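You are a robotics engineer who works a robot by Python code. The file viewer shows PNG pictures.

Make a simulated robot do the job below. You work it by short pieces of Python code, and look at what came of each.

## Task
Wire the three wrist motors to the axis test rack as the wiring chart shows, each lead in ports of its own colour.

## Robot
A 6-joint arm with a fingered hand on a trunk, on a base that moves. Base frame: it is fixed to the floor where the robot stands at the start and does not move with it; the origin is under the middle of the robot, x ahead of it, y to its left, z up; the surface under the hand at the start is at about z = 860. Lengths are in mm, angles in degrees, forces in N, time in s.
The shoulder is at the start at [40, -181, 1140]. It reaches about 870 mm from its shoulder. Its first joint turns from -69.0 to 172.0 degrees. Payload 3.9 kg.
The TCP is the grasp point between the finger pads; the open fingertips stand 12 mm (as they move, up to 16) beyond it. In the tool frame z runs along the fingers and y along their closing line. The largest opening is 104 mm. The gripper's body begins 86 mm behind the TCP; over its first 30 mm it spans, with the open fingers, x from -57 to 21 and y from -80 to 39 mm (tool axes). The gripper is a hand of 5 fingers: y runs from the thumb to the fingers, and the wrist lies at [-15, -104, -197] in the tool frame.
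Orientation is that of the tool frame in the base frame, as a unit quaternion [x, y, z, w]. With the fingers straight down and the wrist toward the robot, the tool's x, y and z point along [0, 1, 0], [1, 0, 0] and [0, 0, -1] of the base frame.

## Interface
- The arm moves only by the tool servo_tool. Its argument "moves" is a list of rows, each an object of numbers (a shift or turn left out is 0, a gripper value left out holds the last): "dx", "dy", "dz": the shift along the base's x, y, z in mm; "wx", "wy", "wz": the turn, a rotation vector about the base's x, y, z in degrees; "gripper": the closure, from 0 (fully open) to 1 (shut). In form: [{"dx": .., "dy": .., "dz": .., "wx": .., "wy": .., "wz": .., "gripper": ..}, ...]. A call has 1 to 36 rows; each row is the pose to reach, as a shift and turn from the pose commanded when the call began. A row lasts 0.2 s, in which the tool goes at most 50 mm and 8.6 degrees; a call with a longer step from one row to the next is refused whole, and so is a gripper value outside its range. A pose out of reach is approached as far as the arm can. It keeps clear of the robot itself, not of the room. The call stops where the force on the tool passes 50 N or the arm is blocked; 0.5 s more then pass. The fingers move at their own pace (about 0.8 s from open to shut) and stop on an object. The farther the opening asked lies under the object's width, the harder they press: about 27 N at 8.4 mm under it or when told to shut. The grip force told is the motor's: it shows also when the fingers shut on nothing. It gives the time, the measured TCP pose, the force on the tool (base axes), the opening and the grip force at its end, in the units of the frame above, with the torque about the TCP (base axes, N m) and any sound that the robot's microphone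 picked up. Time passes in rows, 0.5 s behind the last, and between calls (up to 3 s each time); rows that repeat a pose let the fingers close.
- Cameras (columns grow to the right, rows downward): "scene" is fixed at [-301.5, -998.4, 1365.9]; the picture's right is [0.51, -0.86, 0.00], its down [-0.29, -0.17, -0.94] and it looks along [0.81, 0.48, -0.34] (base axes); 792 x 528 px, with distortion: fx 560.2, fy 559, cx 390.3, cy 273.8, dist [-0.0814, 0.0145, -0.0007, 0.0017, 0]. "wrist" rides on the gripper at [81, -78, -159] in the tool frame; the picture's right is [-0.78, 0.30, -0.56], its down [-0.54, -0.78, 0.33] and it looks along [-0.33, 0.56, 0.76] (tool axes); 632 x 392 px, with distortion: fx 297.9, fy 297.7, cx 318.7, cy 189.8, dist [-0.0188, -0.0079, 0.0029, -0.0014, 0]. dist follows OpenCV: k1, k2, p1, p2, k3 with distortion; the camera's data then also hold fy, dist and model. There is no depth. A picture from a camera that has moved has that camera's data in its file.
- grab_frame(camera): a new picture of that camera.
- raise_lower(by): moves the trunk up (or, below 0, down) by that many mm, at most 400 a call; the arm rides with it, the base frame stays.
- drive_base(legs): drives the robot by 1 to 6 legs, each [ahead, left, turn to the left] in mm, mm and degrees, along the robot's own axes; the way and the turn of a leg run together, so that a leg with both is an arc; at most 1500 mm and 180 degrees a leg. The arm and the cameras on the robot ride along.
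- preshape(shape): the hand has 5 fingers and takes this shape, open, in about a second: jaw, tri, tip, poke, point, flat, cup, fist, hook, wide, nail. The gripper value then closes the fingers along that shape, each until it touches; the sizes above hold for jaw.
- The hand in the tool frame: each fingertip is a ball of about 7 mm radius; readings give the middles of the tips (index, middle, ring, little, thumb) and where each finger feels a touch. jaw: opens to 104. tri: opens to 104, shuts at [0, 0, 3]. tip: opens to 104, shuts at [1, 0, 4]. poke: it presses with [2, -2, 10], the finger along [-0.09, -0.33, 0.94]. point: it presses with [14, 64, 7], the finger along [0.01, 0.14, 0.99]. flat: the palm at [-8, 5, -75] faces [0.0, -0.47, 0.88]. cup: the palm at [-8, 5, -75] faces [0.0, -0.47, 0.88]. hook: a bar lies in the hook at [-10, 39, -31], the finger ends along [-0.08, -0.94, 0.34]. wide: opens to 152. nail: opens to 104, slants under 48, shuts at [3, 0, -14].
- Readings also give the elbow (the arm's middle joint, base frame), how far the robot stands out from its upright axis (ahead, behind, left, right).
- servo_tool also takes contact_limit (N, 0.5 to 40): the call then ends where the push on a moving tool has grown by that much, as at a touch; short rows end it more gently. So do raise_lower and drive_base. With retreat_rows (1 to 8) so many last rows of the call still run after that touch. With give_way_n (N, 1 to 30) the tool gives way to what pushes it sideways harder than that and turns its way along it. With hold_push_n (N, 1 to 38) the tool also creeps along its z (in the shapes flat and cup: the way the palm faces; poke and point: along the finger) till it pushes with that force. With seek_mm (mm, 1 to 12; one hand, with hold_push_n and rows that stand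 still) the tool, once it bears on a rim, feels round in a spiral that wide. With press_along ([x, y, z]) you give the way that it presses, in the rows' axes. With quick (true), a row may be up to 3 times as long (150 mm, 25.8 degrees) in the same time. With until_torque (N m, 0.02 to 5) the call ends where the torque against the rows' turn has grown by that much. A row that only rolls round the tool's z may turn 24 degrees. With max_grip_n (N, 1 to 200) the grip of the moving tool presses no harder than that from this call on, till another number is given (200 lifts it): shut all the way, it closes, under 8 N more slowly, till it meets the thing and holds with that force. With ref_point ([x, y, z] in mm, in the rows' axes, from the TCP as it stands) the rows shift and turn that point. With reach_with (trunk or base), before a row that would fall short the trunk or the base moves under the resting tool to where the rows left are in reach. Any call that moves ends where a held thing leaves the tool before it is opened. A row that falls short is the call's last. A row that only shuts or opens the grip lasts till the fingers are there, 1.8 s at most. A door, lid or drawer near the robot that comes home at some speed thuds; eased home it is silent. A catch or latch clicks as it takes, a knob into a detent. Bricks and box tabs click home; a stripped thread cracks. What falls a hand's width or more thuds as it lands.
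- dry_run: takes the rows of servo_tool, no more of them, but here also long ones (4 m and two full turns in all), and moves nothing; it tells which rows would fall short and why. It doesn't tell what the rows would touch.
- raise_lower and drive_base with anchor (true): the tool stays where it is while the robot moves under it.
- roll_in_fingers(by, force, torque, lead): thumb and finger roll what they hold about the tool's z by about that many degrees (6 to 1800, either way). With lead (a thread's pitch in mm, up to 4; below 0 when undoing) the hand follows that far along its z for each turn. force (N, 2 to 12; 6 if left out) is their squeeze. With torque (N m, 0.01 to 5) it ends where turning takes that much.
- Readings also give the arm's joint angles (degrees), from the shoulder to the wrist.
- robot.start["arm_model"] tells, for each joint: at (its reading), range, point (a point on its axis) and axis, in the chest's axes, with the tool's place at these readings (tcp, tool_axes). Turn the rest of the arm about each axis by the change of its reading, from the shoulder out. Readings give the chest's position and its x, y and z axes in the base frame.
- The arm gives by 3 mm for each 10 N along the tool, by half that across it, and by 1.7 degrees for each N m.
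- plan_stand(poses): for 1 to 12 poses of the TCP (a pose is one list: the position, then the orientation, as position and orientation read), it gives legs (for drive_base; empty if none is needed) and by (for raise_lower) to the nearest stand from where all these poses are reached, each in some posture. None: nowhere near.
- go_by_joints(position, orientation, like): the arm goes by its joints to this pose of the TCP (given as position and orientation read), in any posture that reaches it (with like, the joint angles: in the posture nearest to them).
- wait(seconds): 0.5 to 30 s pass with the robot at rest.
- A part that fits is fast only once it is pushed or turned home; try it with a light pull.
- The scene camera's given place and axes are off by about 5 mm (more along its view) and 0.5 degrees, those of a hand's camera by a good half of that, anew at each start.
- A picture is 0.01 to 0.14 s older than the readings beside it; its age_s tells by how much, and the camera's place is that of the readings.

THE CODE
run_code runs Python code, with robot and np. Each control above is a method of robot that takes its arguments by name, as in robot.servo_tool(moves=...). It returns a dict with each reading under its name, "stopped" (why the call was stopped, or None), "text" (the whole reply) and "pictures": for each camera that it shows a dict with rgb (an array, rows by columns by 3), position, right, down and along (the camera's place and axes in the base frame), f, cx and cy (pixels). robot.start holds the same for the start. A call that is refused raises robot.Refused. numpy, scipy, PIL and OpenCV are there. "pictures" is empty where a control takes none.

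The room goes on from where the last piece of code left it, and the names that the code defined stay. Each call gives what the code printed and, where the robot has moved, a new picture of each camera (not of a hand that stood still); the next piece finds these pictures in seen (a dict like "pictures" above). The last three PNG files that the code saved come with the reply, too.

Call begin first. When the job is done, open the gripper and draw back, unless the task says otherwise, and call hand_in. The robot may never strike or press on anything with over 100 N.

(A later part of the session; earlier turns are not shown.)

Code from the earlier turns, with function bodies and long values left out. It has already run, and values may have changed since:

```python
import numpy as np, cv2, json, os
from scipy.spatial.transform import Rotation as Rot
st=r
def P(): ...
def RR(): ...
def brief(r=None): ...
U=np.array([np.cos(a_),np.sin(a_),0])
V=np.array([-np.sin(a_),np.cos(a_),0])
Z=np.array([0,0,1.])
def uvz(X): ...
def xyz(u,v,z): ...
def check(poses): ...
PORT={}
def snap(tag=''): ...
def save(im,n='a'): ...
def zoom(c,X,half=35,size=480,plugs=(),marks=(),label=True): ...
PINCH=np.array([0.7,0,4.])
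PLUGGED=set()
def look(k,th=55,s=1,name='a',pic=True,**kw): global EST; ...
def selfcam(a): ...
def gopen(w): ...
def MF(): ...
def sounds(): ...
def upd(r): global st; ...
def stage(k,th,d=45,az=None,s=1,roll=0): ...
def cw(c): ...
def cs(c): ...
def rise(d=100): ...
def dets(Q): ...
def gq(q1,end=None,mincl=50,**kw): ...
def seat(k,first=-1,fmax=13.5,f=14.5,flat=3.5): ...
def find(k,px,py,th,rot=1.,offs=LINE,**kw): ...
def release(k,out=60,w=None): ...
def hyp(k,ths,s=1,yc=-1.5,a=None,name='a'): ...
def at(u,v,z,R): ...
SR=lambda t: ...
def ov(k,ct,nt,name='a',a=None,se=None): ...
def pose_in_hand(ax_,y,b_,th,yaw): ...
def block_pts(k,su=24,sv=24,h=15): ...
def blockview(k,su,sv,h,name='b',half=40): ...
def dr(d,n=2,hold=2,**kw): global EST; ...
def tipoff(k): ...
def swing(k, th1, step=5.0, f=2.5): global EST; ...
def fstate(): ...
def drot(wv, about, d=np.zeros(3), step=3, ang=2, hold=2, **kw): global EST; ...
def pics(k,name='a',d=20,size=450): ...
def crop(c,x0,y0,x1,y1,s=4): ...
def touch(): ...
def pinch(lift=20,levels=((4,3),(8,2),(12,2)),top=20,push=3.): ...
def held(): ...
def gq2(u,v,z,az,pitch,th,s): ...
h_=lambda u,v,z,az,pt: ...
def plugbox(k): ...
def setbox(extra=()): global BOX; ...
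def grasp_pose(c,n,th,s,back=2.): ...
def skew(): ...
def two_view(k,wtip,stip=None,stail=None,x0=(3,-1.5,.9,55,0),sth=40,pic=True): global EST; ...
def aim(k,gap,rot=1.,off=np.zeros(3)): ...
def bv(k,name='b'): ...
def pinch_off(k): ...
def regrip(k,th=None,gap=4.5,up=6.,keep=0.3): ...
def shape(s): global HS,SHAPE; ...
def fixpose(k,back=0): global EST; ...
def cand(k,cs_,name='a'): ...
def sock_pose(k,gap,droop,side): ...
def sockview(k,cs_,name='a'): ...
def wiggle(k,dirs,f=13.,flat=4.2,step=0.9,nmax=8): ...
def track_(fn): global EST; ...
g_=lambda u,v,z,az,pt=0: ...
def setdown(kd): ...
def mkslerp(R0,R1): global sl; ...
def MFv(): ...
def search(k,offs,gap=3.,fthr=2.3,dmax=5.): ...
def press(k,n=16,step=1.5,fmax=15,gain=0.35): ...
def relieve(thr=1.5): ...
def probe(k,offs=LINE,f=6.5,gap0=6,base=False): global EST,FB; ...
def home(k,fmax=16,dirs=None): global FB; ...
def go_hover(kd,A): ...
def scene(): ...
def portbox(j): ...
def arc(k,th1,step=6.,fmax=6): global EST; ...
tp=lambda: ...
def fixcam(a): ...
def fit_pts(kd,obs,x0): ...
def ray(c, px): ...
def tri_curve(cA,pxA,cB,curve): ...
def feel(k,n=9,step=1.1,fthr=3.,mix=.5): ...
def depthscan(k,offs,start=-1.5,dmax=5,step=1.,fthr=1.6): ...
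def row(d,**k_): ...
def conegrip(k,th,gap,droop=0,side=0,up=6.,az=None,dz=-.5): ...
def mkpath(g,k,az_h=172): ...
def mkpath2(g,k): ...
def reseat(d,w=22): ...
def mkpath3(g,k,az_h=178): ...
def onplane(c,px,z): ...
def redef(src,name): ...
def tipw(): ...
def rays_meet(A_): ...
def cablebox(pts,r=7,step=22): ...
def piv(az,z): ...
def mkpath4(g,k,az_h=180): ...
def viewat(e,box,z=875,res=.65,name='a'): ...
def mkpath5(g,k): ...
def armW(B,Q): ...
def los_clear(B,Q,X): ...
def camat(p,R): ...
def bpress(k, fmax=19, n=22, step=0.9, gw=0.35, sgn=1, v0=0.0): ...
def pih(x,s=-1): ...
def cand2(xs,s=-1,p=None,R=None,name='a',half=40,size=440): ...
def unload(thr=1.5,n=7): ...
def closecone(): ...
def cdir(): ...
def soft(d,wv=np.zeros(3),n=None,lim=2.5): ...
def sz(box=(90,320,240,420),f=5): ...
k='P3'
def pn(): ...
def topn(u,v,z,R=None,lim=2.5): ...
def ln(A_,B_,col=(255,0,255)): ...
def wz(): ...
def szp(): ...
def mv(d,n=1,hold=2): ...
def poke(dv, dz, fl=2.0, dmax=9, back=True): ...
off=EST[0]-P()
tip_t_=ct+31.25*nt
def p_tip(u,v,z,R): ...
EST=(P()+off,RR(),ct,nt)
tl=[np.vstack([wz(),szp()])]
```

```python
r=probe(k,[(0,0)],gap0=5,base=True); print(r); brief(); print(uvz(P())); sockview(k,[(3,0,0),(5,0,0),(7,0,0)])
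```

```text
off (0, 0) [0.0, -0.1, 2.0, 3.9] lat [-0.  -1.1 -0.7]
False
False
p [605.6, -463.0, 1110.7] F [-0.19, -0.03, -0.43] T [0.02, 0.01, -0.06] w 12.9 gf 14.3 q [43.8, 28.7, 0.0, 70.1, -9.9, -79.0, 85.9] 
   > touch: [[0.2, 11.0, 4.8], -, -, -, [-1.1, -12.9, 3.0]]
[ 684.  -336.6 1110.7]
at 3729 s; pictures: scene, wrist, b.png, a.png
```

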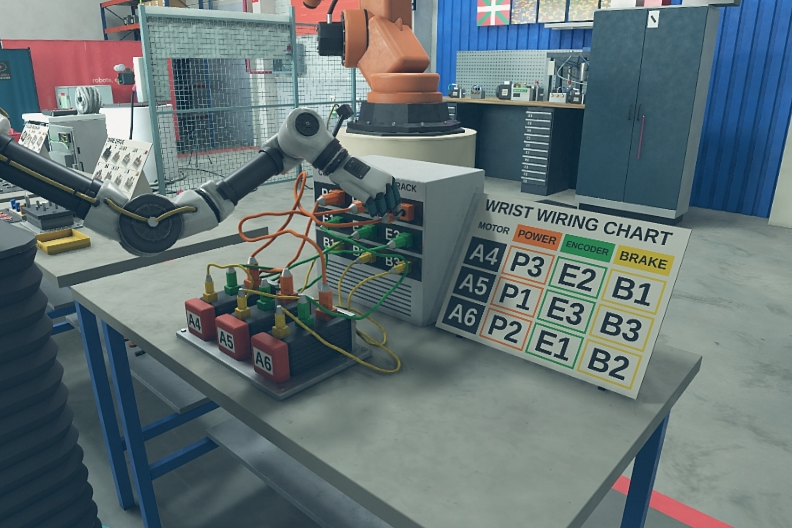

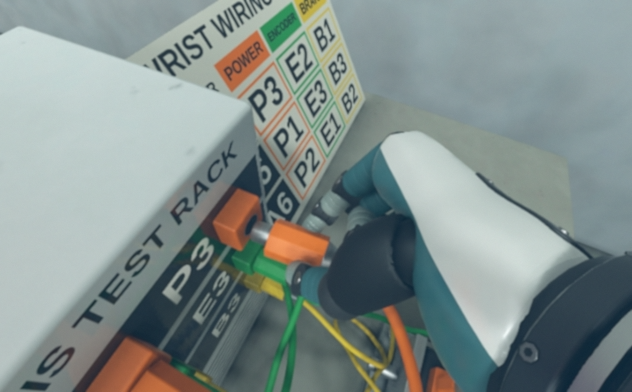

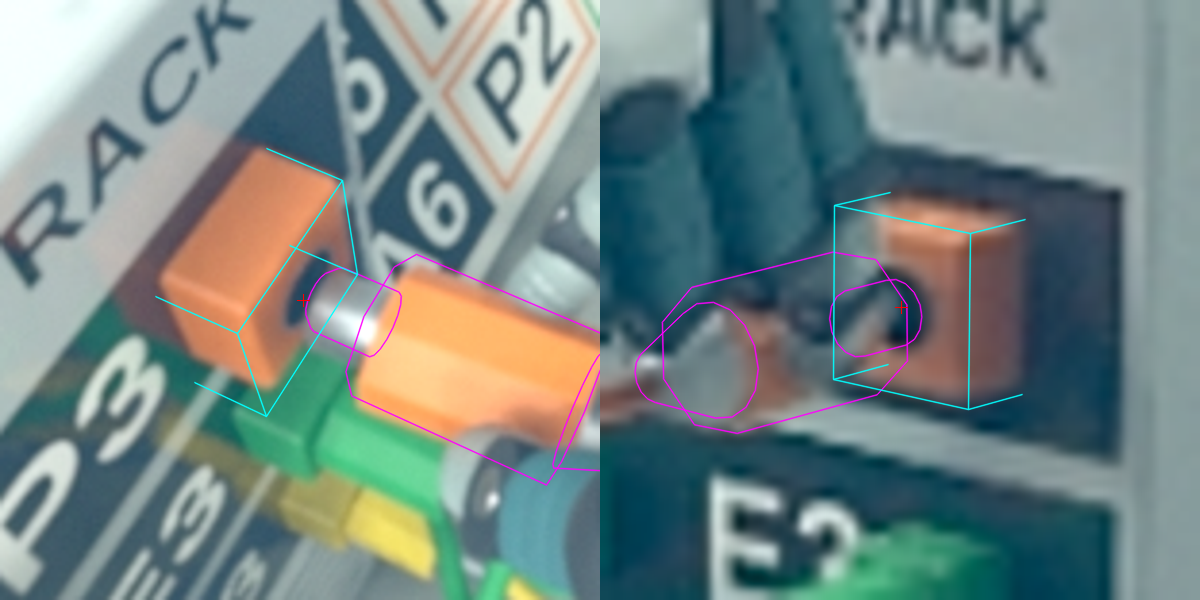

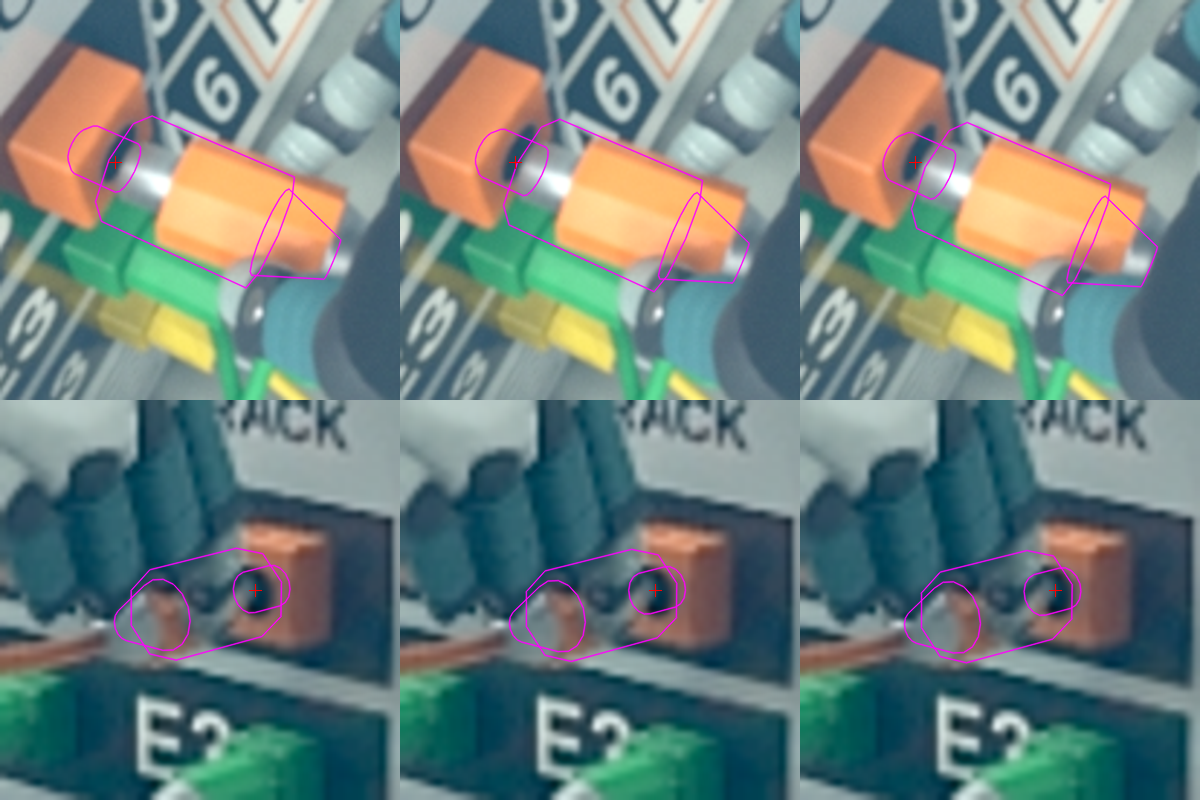

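```python
def feed(n=14,step=1.2,fmax=5.5,gain=0.5,f0=np.array([0,0.2,-0.4])):
    for i in range(n):
        F=MF()-f0
        if -F[0]>fmax: break
        s=step if -F[0]<3 else 0.6*step
        lat=np.where(np.abs(F[1:])>0.35,np.clip(gain*F[1:],-0.8,0.8),0)
        mv(s*U+lat[0]*V+lat[1]*Z)
        print(i,uvz(P()),MF())
mv(-0.8*V-1.0*Z)
track_(lambda:feed(n=12))
a=snap('w'); save(np.hstack([zoom(selfcam(a),PORT[k]-15*U,42,600),zoom(scene(),PORT[k]-25*U,45,600)]),'z')
```

```text
0 [ 683.8 -336.2 1110. ] [ 0.4  0.1 -0.3]
1 [ 685.4 -337.2 1108.7] [ 0.1  0.3 -0.4]
2 [ 687.3 -336.2 1110.1] [-0.  -0.  -0.6]
3 [ 688.  -335.9 1108.8] [ 0.1  0.6 -0.6]
4 [ 688.4 -337.  1110.3] [-0.4  0.4 -0.9]
5 [ 689.9 -335.5 1108.7] [-2.2 -0.3 -0.5]
6 [ 690.4 -335.8 1108.4] [-4.  -0.3 -0.4]
7 [ 690.2 -337.7 1109.2] [-5.3 -1.  -0.8]
8 [ 690.6 -336.9 1108.4] [-6.1 -0.8 -1.2]
at 3737 s; pictures: scene, wrist, z.png
```

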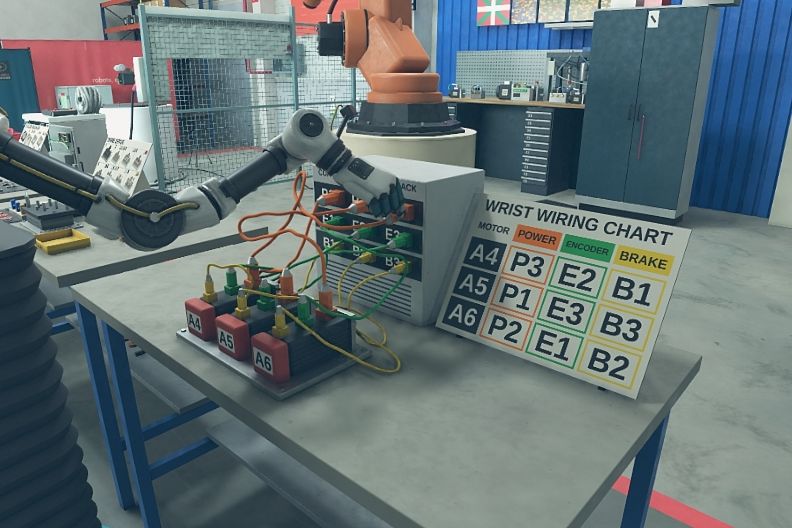

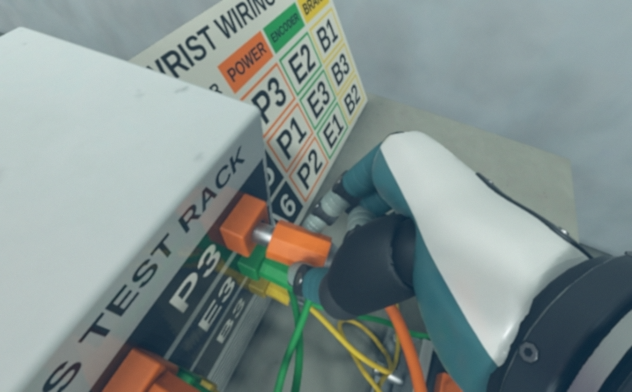

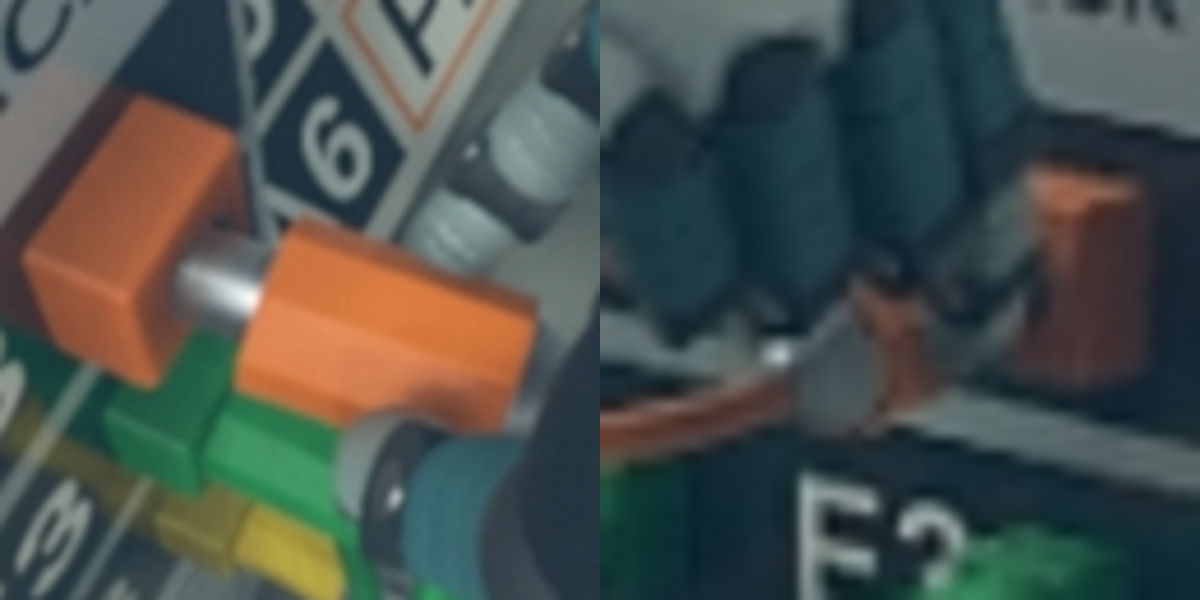

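```python
mv(-2.0*U); print(uvz(P()),MF())
mv(-1.8*U); print(uvz(P()),MF())
mv(-1.2*U-0.5*V); print(uvz(P()),MF())
a=snap('w'); t1=np.hstack([zoom(selfcam(a),PORT[k]-10*U,30,600),zoom(scene(),PORT[k]-15*U,35,600)])
save(t1,'z')
```

```text
[ 689.9 -337.7 1110.1] [-3.7 -0.2 -0.7]
[ 688.9 -336.8 1108.4] [-2.9  0.1 -0.7]
[ 689.8 -338.3 1109.2] [-1.   1.1 -0.8]
at 3739 s; pictures: scene, wrist, z.png
```

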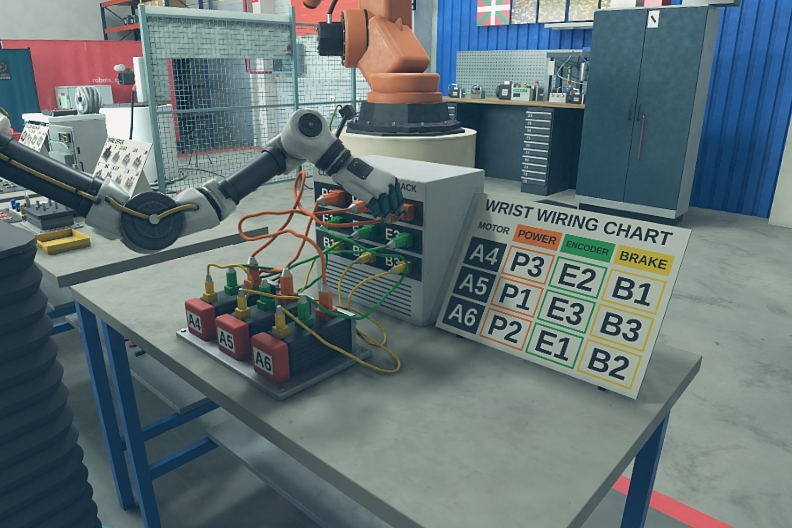

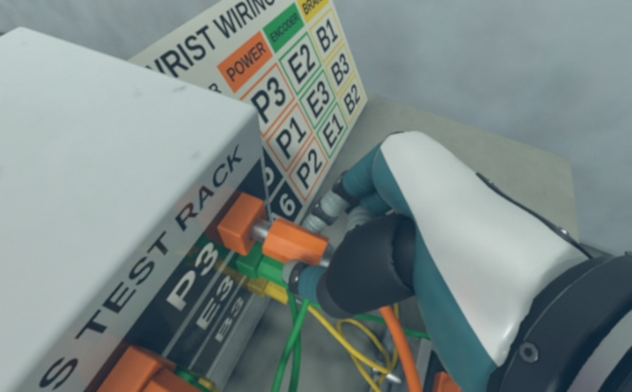

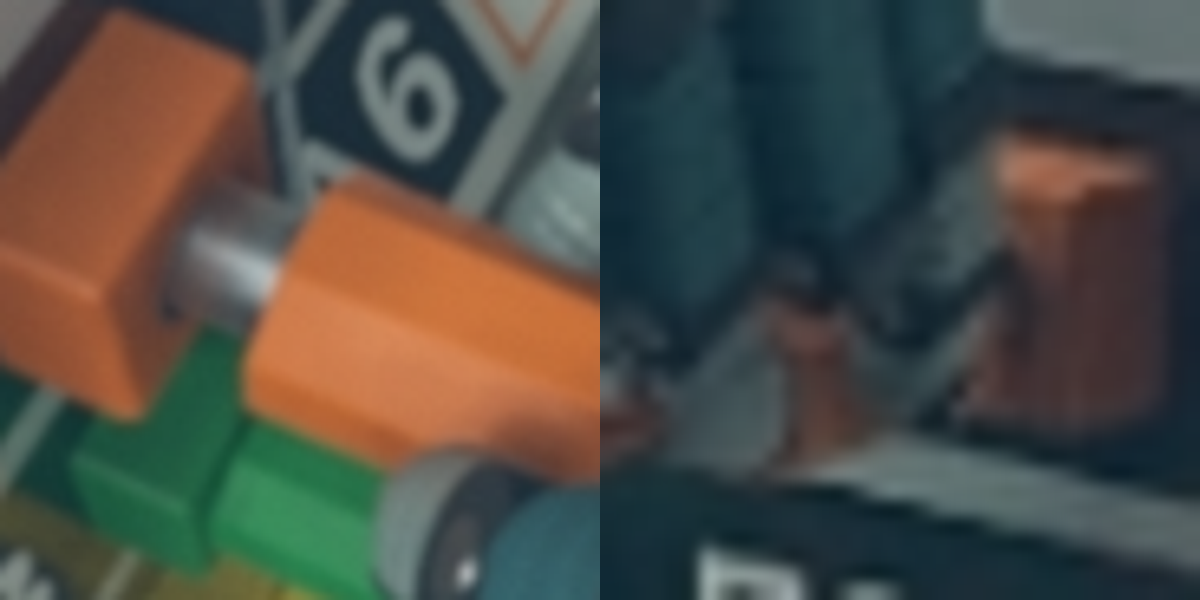

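```python
mv(0.7*V); print(uvz(P()),MF())
track_(lambda:feed(n=12,step=1.0,fmax=4.5,gain=0.6))
a=snap('w'); t1=np.hstack([zoom(selfcam(a),PORT[k]-10*U,30,600),zoom(scene(),PORT[k]-15*U,35,600)])
save(t1,'z')
```

```text
[ 688.  -336.1 1108.7] [-0.1 -0.1 -0.7]
0 [ 689.1 -336.9 1109.1] [-0.2 -0.  -0.8]
1 [ 690.1 -336.1 1108.5] [-0.9 -0.8 -1.4]
2 [ 690.6 -336.5 1108.2] [-1.7 -0.9 -0.8]
3 [ 690.8 -337.4 1108.3] [-2.1 -0.  -0.9]
4 [ 691.3 -337.6 1108.3] [-2.8 -0.4 -0.6]
5 [ 692.3 -339.2 1109.1] [-4.1 -0.5 -0.1]
6 [ 693.  -338.9 1106.9] [-4.6  0.3 -0.2]
at 3745 s; pictures: scene, wrist, z.png
```

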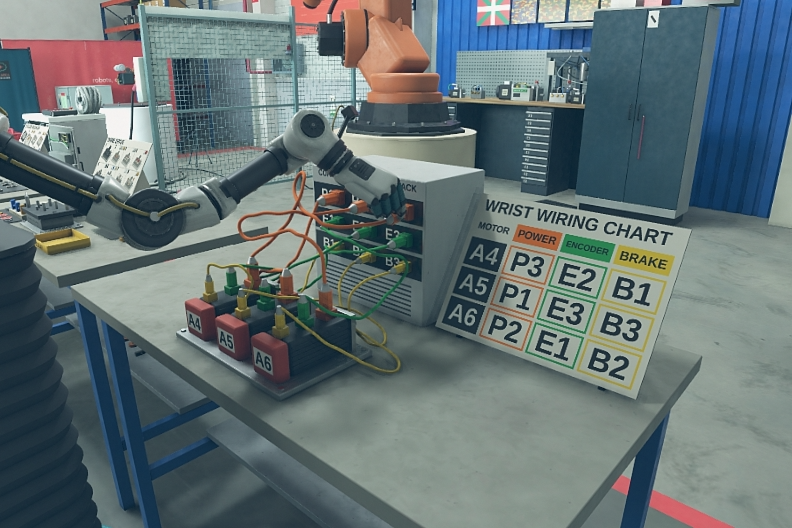

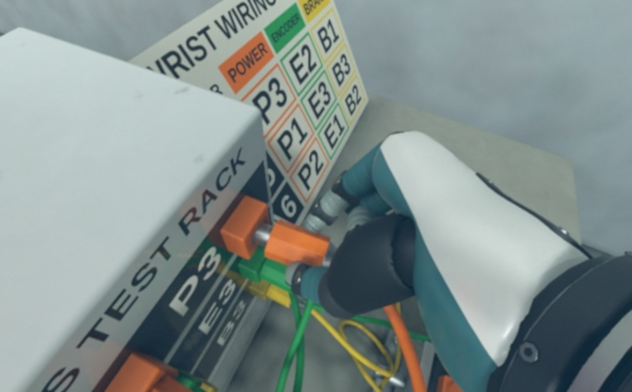

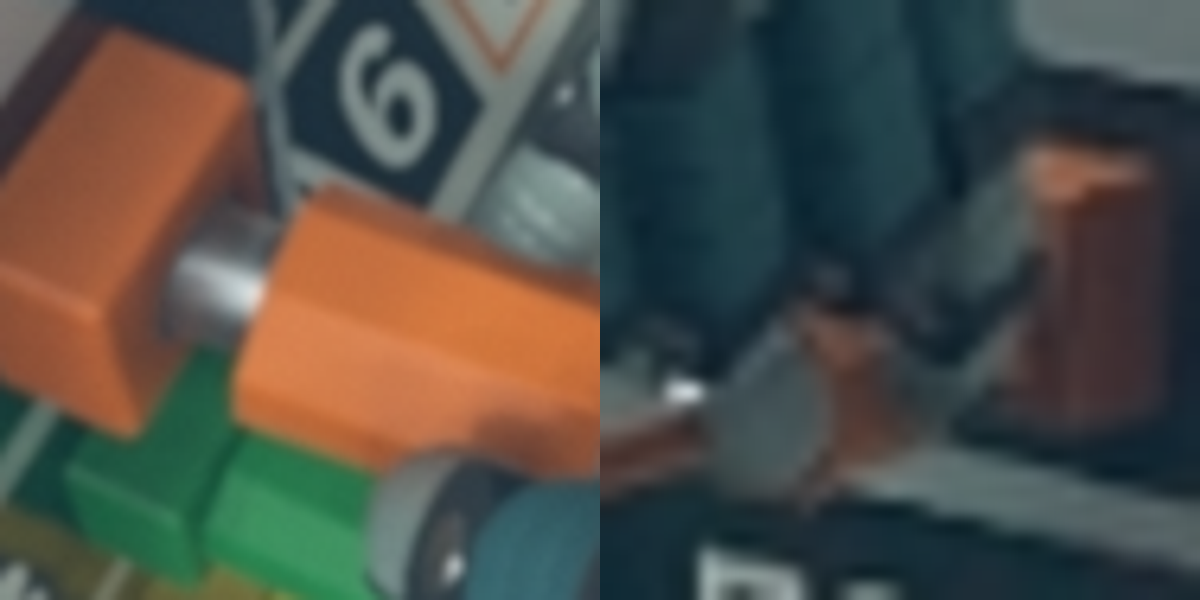

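```python
EST=(P()+xyz(-0.7,-0.4,0),RR(),EST[2],EST[3])
sockview(k,[(9,0,0),(9,5,-4),(9,9,-6)])
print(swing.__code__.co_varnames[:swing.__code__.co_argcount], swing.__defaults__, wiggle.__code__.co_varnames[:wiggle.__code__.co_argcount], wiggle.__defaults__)
```

```text
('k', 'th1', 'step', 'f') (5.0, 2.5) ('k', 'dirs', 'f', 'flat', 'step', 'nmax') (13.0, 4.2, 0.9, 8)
at 3745 s; pictures: a.png
```

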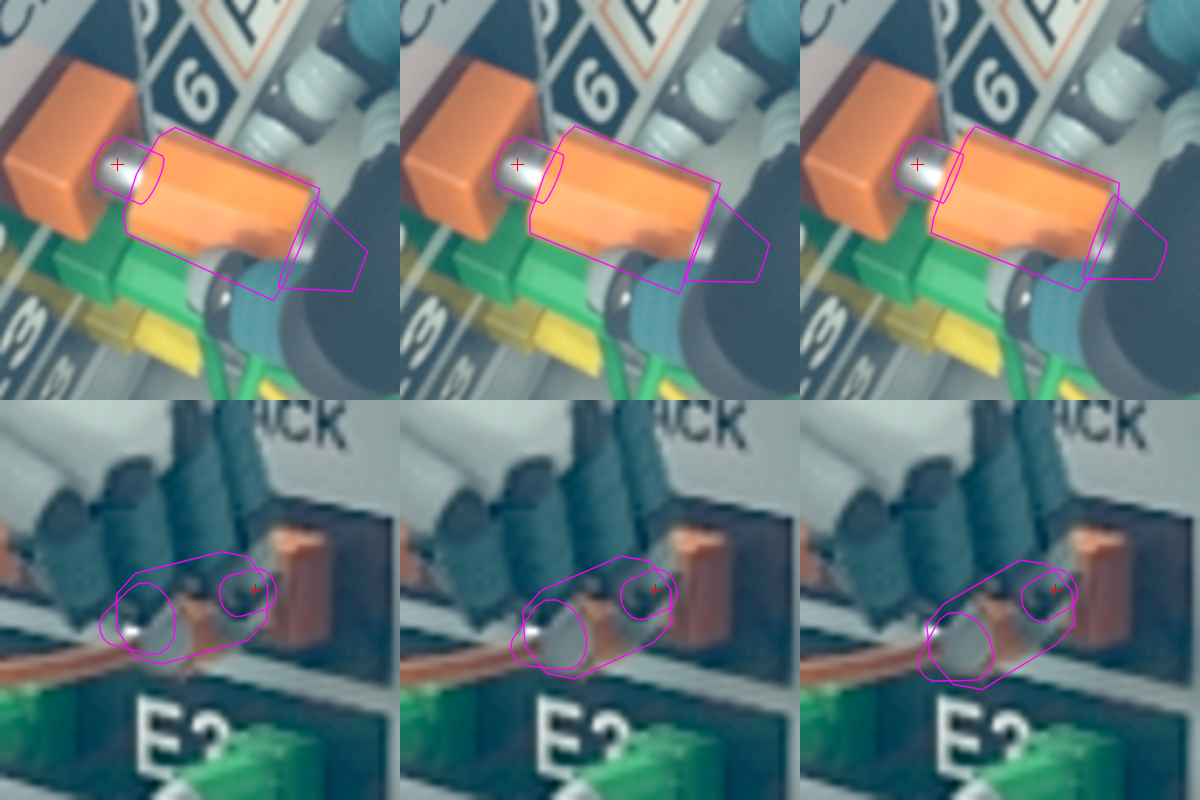

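```python
def about_tip(wv,d=np.zeros(3),n=3,hold=2):
    tipv=RR()@(EST[2]+29*EST[3])
    rows=[]
    for i in range(1,n+1):
        w=np.array(wv)*i/n; Rr=Rot.from_rotvec(np.radians(w)).as_matrix()
        s=tipv-Rr@tipv+np.array(d)*i/n
        rows.append(dict(dx=float(s[0]),dy=float(s[1]),dz=float(s[2]),wx=float(w[0]),wy=float(w[1]),wz=float(w[2])))
    upd(robot.servo_tool(moves=rows+[rows[-1]]*hold)); print(uvz(P()),MF(),sounds())
about_tip(3.5*V-2.5*Z)
about_tip(3.5*V-2.5*Z,0.5*U)
for i in range(6):
    if -MF()[0]>4.5: break
    mv(1.0*U); print(uvz(P()),MF())
EST=(P()+xyz(-0.7,-0.4,0),RR(),EST[2],EST[3])
sockview(k,[(4,0,0),(6.5,0,0),(9,3,-2)])
```

```text
[ 692.6 -338.2 1110.5] [-3.7  0.3 -0.3] []
[ 695.7 -335.3 1112.3] [-3.1  0.7 -0.8] []
[ 695.9 -335.2 1112.3] [-3.9  0.3 -0.6]
[ 696.3 -335.7 1112.2] [-5.3  0.4 -0. ]
at 3749 s; pictures: scene, wrist, a.png
```

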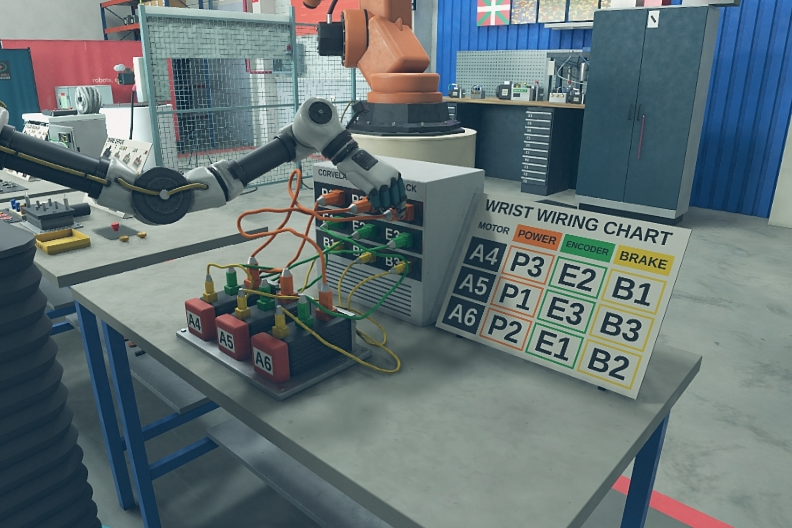

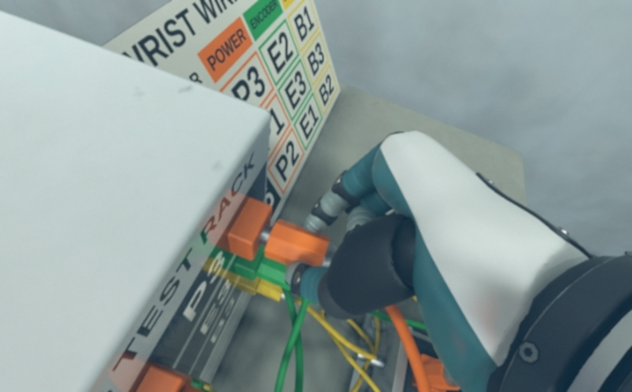

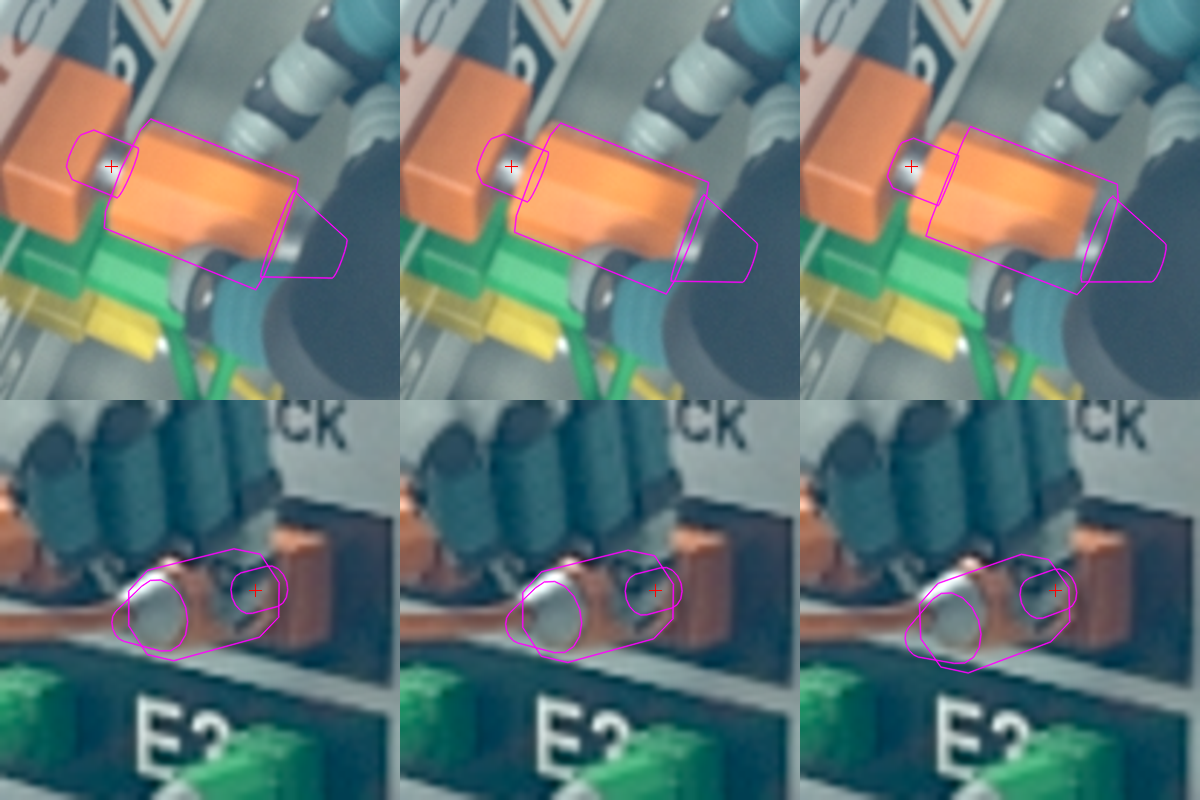

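```python
unload(thr=1.5)
upd(robot.servo_tool(moves=[{'gripper':gopen(34)}]*4)); print(MF(),sounds())
upd(robot.wait(seconds=0.5))
EST=(P()+xyz(-0.7,-0.4,0),RR(),EST[2],EST[3])
sockview(k,[(4.5,0,0),(4.5,3,2),(4.5,3,-2)])
print(pn())
```

```text
unloaded [-0.4  0.7 -0.6] [ 695.  -335.1 1111.7]
[ 0.3  0.4 -0.2] []
[ 696.7 -334.6 1108.5]
at 3754 s; pictures: scene, wrist, a.png
```

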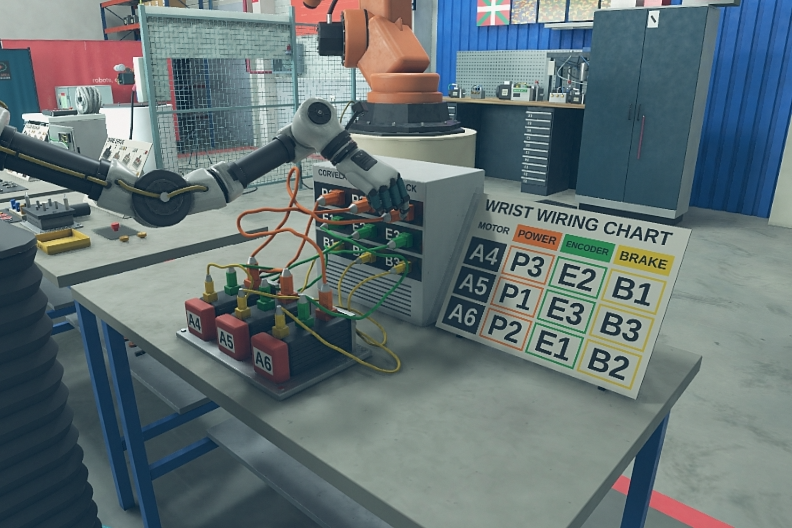

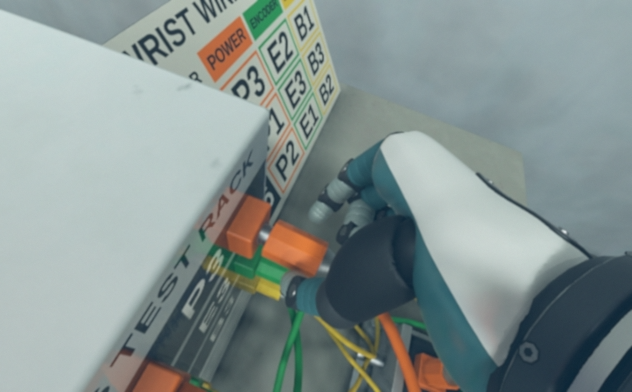

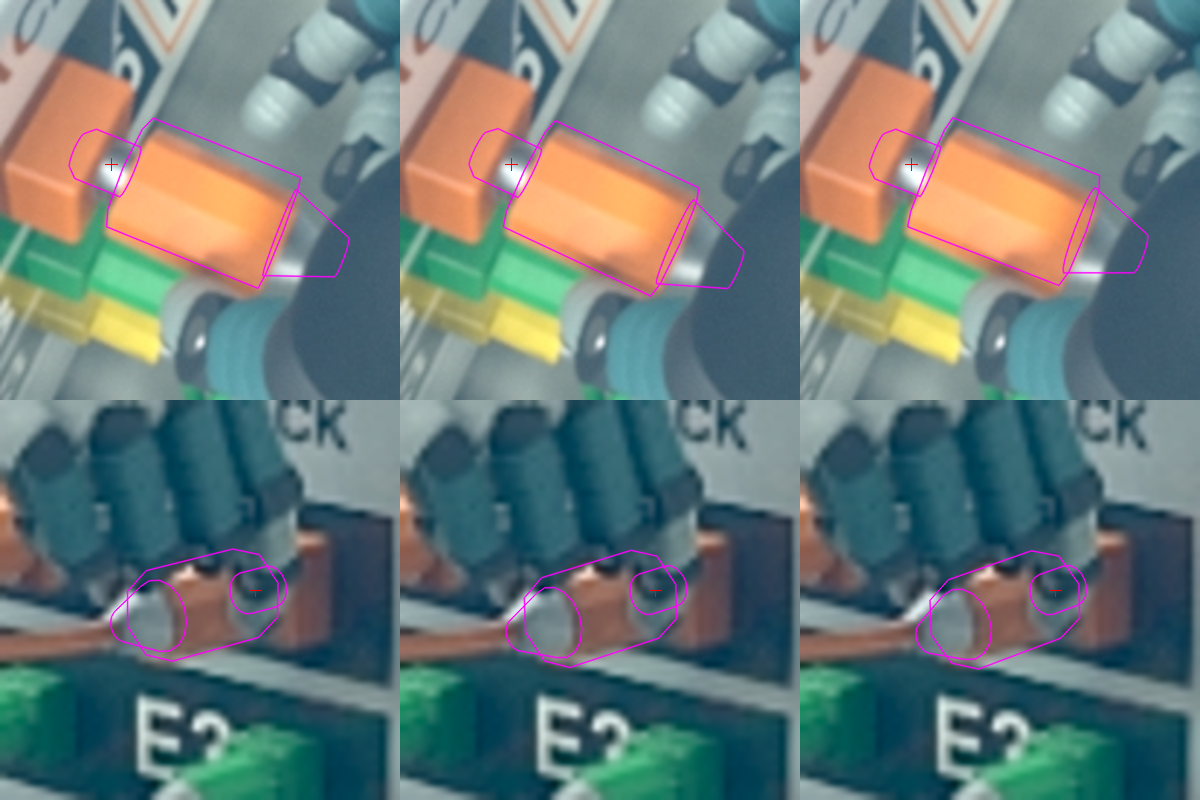

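```python
setbox()
e=stage(k,36,5); sc=check([e])
if sc[0]>10:
    conegrip(k,36,4.5,2.5,3.5,up=6.5,dz=0.8); brief(); print(pn())
    for i in range(2):
        upd(robot.wait(seconds=0.5)); print(cdir())
```

```text
path score 34.5 endq [ 29.9  30.5   0.   79.1 -14.5 -64.  112.6] hand clear [30.  4.]
clear (np.float64(40.199258013185464), 1)
[ 0.  -0.  -0.2] None
4 12.6 2.8 [-0.7 -0.1 -0.2] [ 0.5 26.9  0.7] [0.6 1.2 3.6] ['touch: [[3.3, 11.0, 7.8], -, -, -, [-0.2, -8.6, 6.3]]']
8 12.8 4.4 [-2.2  0.5  0.1] [ 0.7 25.8  1.8] [1.4 1.  3.2] ['touch: [[2.3, 10.6, 6.8], -, -, -, [-0.2, -7.1, 6.3]]']
p [597.1, -455.3, 1107.5] F [-2.05, 0.94, 0.13] T [0.02, 0.0, -0.04] w 12.8 gf 4.4 q [28.4, 30.7, 0.0, 82.2, -14.7, -66.0, 112.9] 
   > touch: [[2.3, 10.6, 6.8], -, -, -, [-0.2, -7.1, 6.3]]
[ 677.8 -330.7 1105.7]
[array([ 3.4,  3.5, -1. ]), array([ 2.8, -5.6, -2.3])]
[array([ 4.3,  3.7, -1.3]), array([ 2.7, -5.6, -2.5])]
at 3761 s; pictures: scene, wrist, a.png
```

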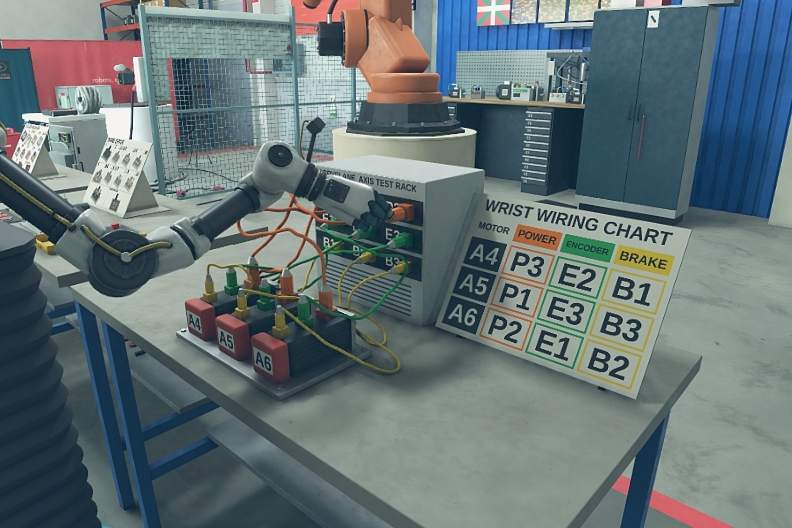

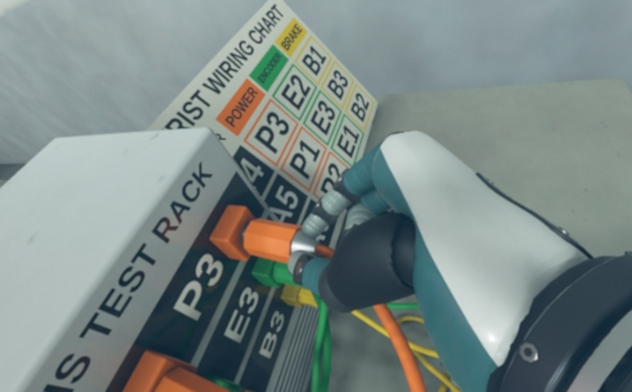

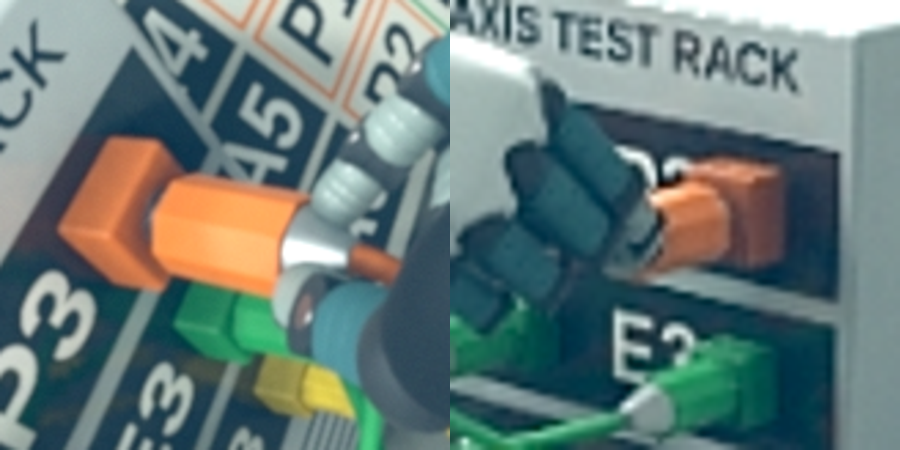

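```python
reseat(-2.8*Z-0.7*V,w=28); print(pn())
for i in range(2):
    upd(robot.wait(seconds=0.5)); print(cdir())
EST=(P()+xyz(-0.7,-0.4,0),RR(),EST[2],EST[3])
sockview(k,[(4.5,0,0),(4.5,4,2),(4.5,6,0)])
```

```text
4 14.2 2.9 [-0.8 -0.3 -0.1] [ 1.3 28.2  1.4] [ 0.5 -0.3  3.6] ['touch: [[3.2, 10.9, 6.8], -, -, -, [1.6, -8.7, 4.9]]']
8 13.9 8.2 [-2.  -0.4 -0.1] [ 1.  28.3  0.6] [ 0.6 -0.5  3.2] ['touch: [[2.2, 9.9, 5.6], -, -, -, [0.9, -9.0, 4.0]]']
[ 677.3 -331.3 1103.8]
[array([ 2.8,  3.4, -0.5]), array([ 1.8, -5.5,  0.3])]
[array([ 3.1,  4.5, -1. ]), array([ 1. , -5.7,  0.1])]
at 3768 s; pictures: scene, wrist, a.png
```

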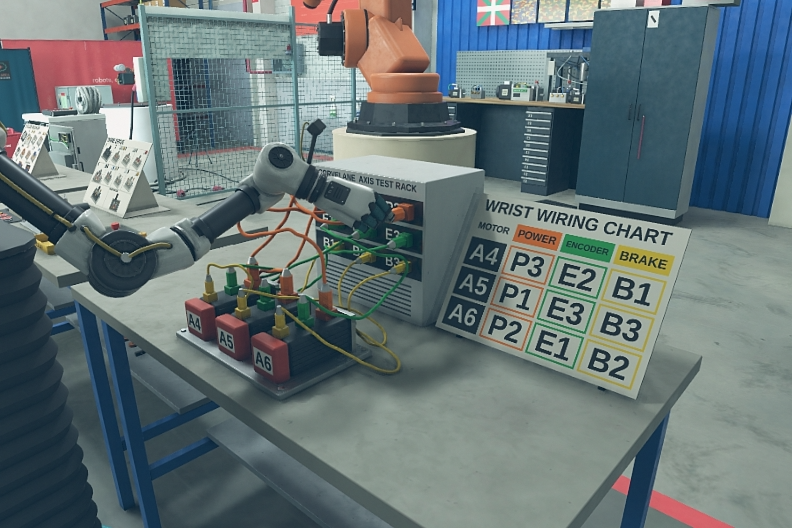

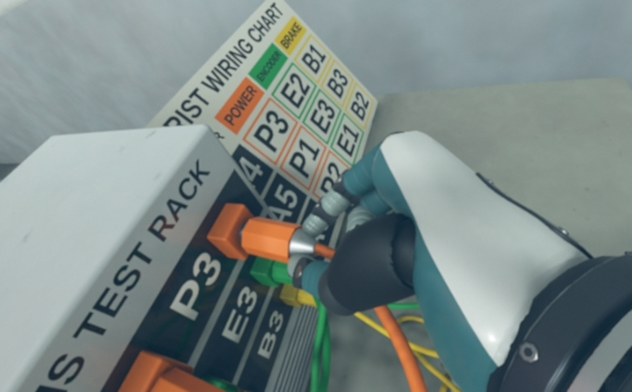

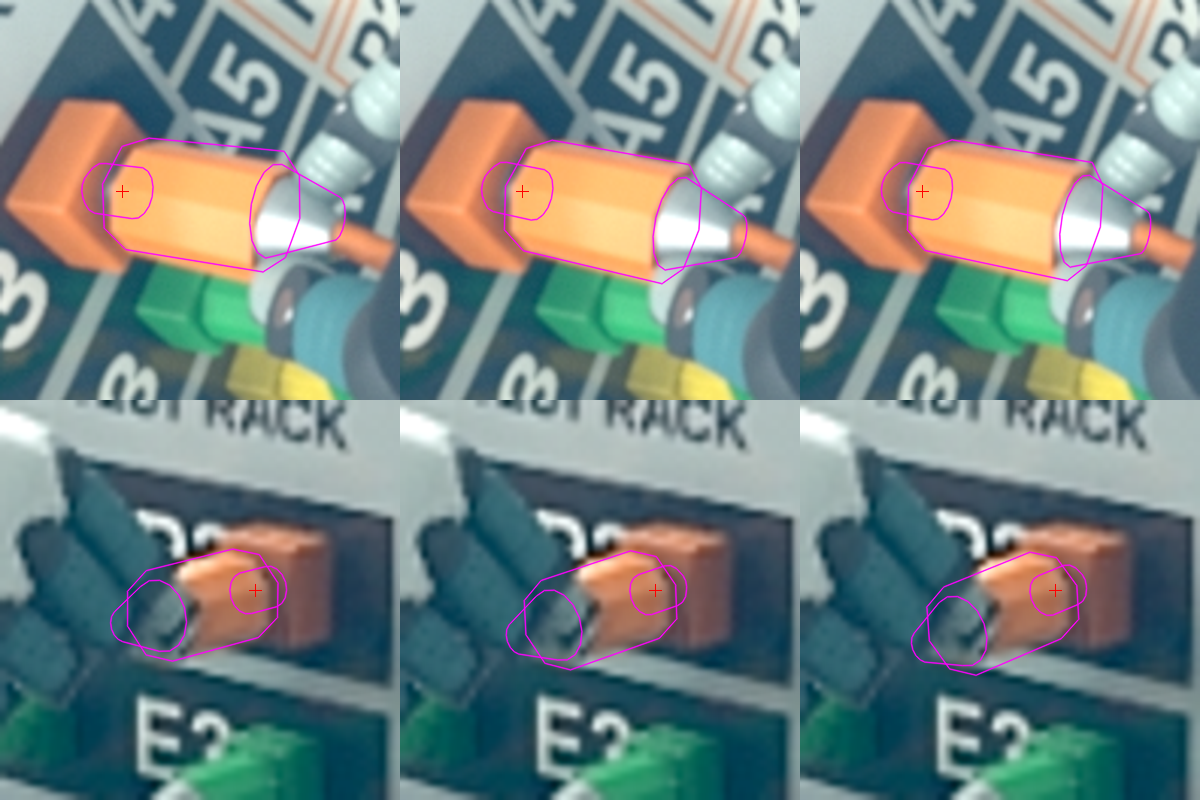

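```python
upd(robot.servo_tool(moves=[{'gripper':1}]*2,max_grip_n=22)); print(MF(),skew())
mv(3.3*Z-1.5*V,n=2); print(pn(),MF())
def push2(fmax=20,n=16,step=1.1,f0=np.array([0,0.3,-0.8])):
    for i in range(n):
        F=MF()-f0
        if -F[0]>fmax: return False
        lat=np.where(np.abs(F[1:])>0.6,np.clip(0.25*F[1:],-0.5,0.5),0)
        mv(step*U+lat[0]*V+lat[1]*Z)
        print(i,pn(),MF(),skew()[0],uvz(np.array(st['wrist_torque'])).round(2).tolist(),sounds())
        if 'snap' in st['text']: return True
        if st['stopped']: return False
    return False
res=[]; track_(lambda:res.append(push2())); print(res); pics(k)
```

```text
[-2.7 -0.5 -0.4] (array([ 1.1, 24.7,  1.5]), array([ 1. , -0.5,  3. ]))
[ 679.1 -332.3 1106.3] [-3.3  0.1 -0.9]
0 [ 679.3 -332.6 1106.6] [-3.8  0.7 -1. ] [ 0.3 28.1  2. ] [-0.04, 0.01, 0.01] []
1 [ 679.7 -332.4 1107.3] [-5.2  0.6 -0.6] [ 0.3 28.1  2. ] [0.02, 0.02, -0.01] []
2 [ 679.7 -333.3 1107. ] [-6.7  0.5 -0.7] [ 0.3 28.1  2. ] [0.02, 0.05, 0.01] []
3 [ 680.1 -333.5 1106.9] [-7.5  0.6 -0.3] [ 0.3 28.1  2. ] [-0.04, 0.02, -0.03] []
4 [ 680.4 -333.2 1107.5] [-9.   0.9 -0.1] [ 1.  27.5  0.2] [0.0, 0.05, -0.01] []
5 [ 680.7 -333.5 1107.6] [-9.8  0.5 -0.2] [ 1.  27.5  0.2] [-0.01, 0.07, -0.03] []
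6 [ 682.2 -332.2 1107. ] [-10.5   0.2  -0.4] [ 1.  27.5  0.2] [0.0, 0.04, -0.04] []
7 [ 682.4 -332.2 1107. ] [-12.3  -0.1  -0.3] [ 1.  27.5  0.2] [0.01, 0.05, 0.0] []
8 [ 684.5 -332.5 1107.1] [-10.9   0.5  -0.4] [ 1.  27.5  0.2] [-0.04, 0.07, -0.01] ['heard: snap']
[True]
at 3776 s; pictures: scene, wrist, a.png
```

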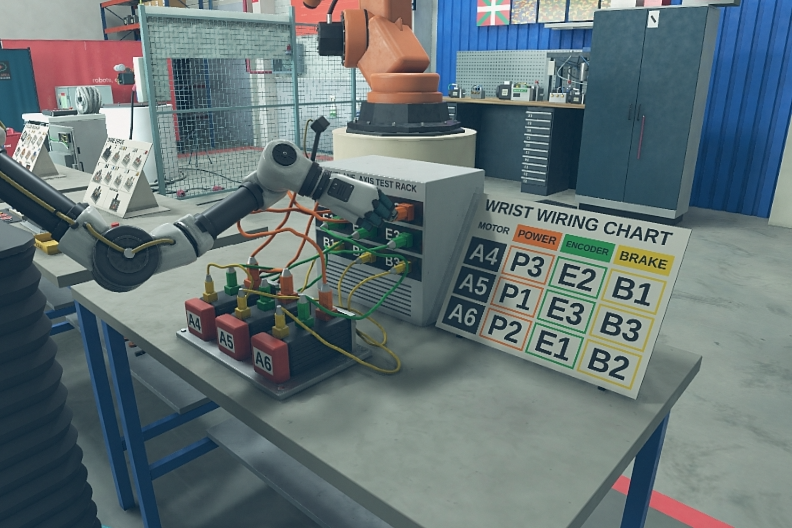

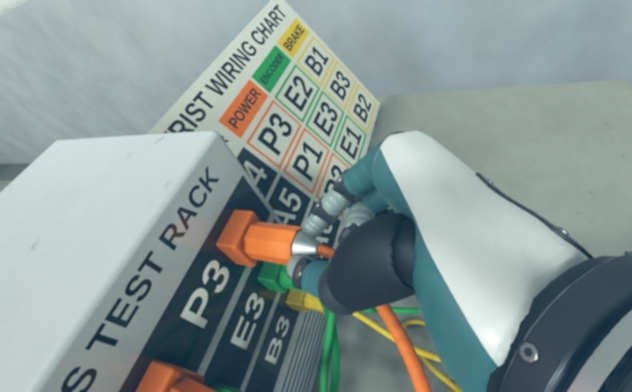

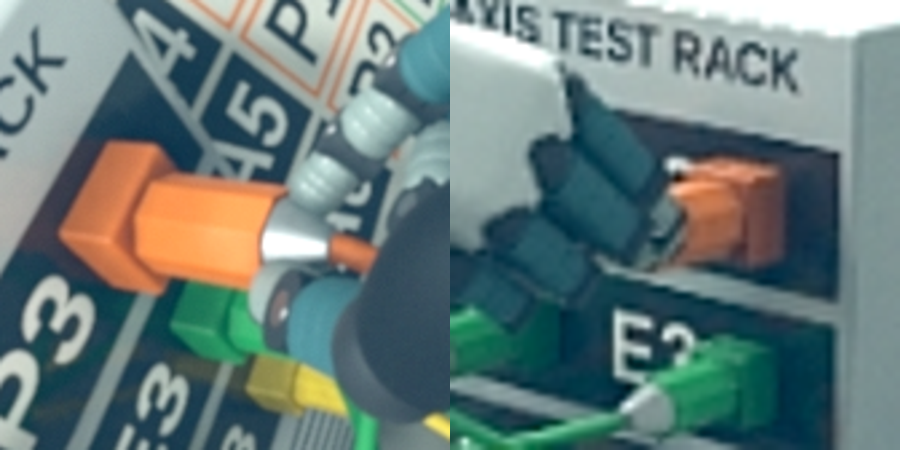

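```python
unload(thr=2.0)
upd(robot.servo_tool(moves=[{'gripper':gopen(40)}]*4)); print(MF(),sounds())
PLUGGED.add(k)
sc=check([(P()+100*Z-15*U,RR())])
if sc[0]>8:
    soft(35*Z-5*U,lim=2.5)
    if not st['stopped']: soft(65*Z-10*U,lim=2.5)
upd(robot.wait(seconds=3))
save(sz((120,390,170,440),4),'z'); print(len(PLUGGED))
```

```text
unloaded [-1.8  0.3  0.3] [ 680.8 -332.  1109.5]
[-0.5 -0.3  0.2] []
path score 36.9 endq [ 36.8  34.3   0.   88.7  -8.6 -78.1 105.1] hand clear [46.  0.]
None [0.3 0.  0.2] [ 674.8 -333.1 1144.2] []
None [-0.5 -0.4 -0. ] [ 665.8 -332.5 1208.5] []
18
at 3791 s; pictures: scene, wrist, z.png
```

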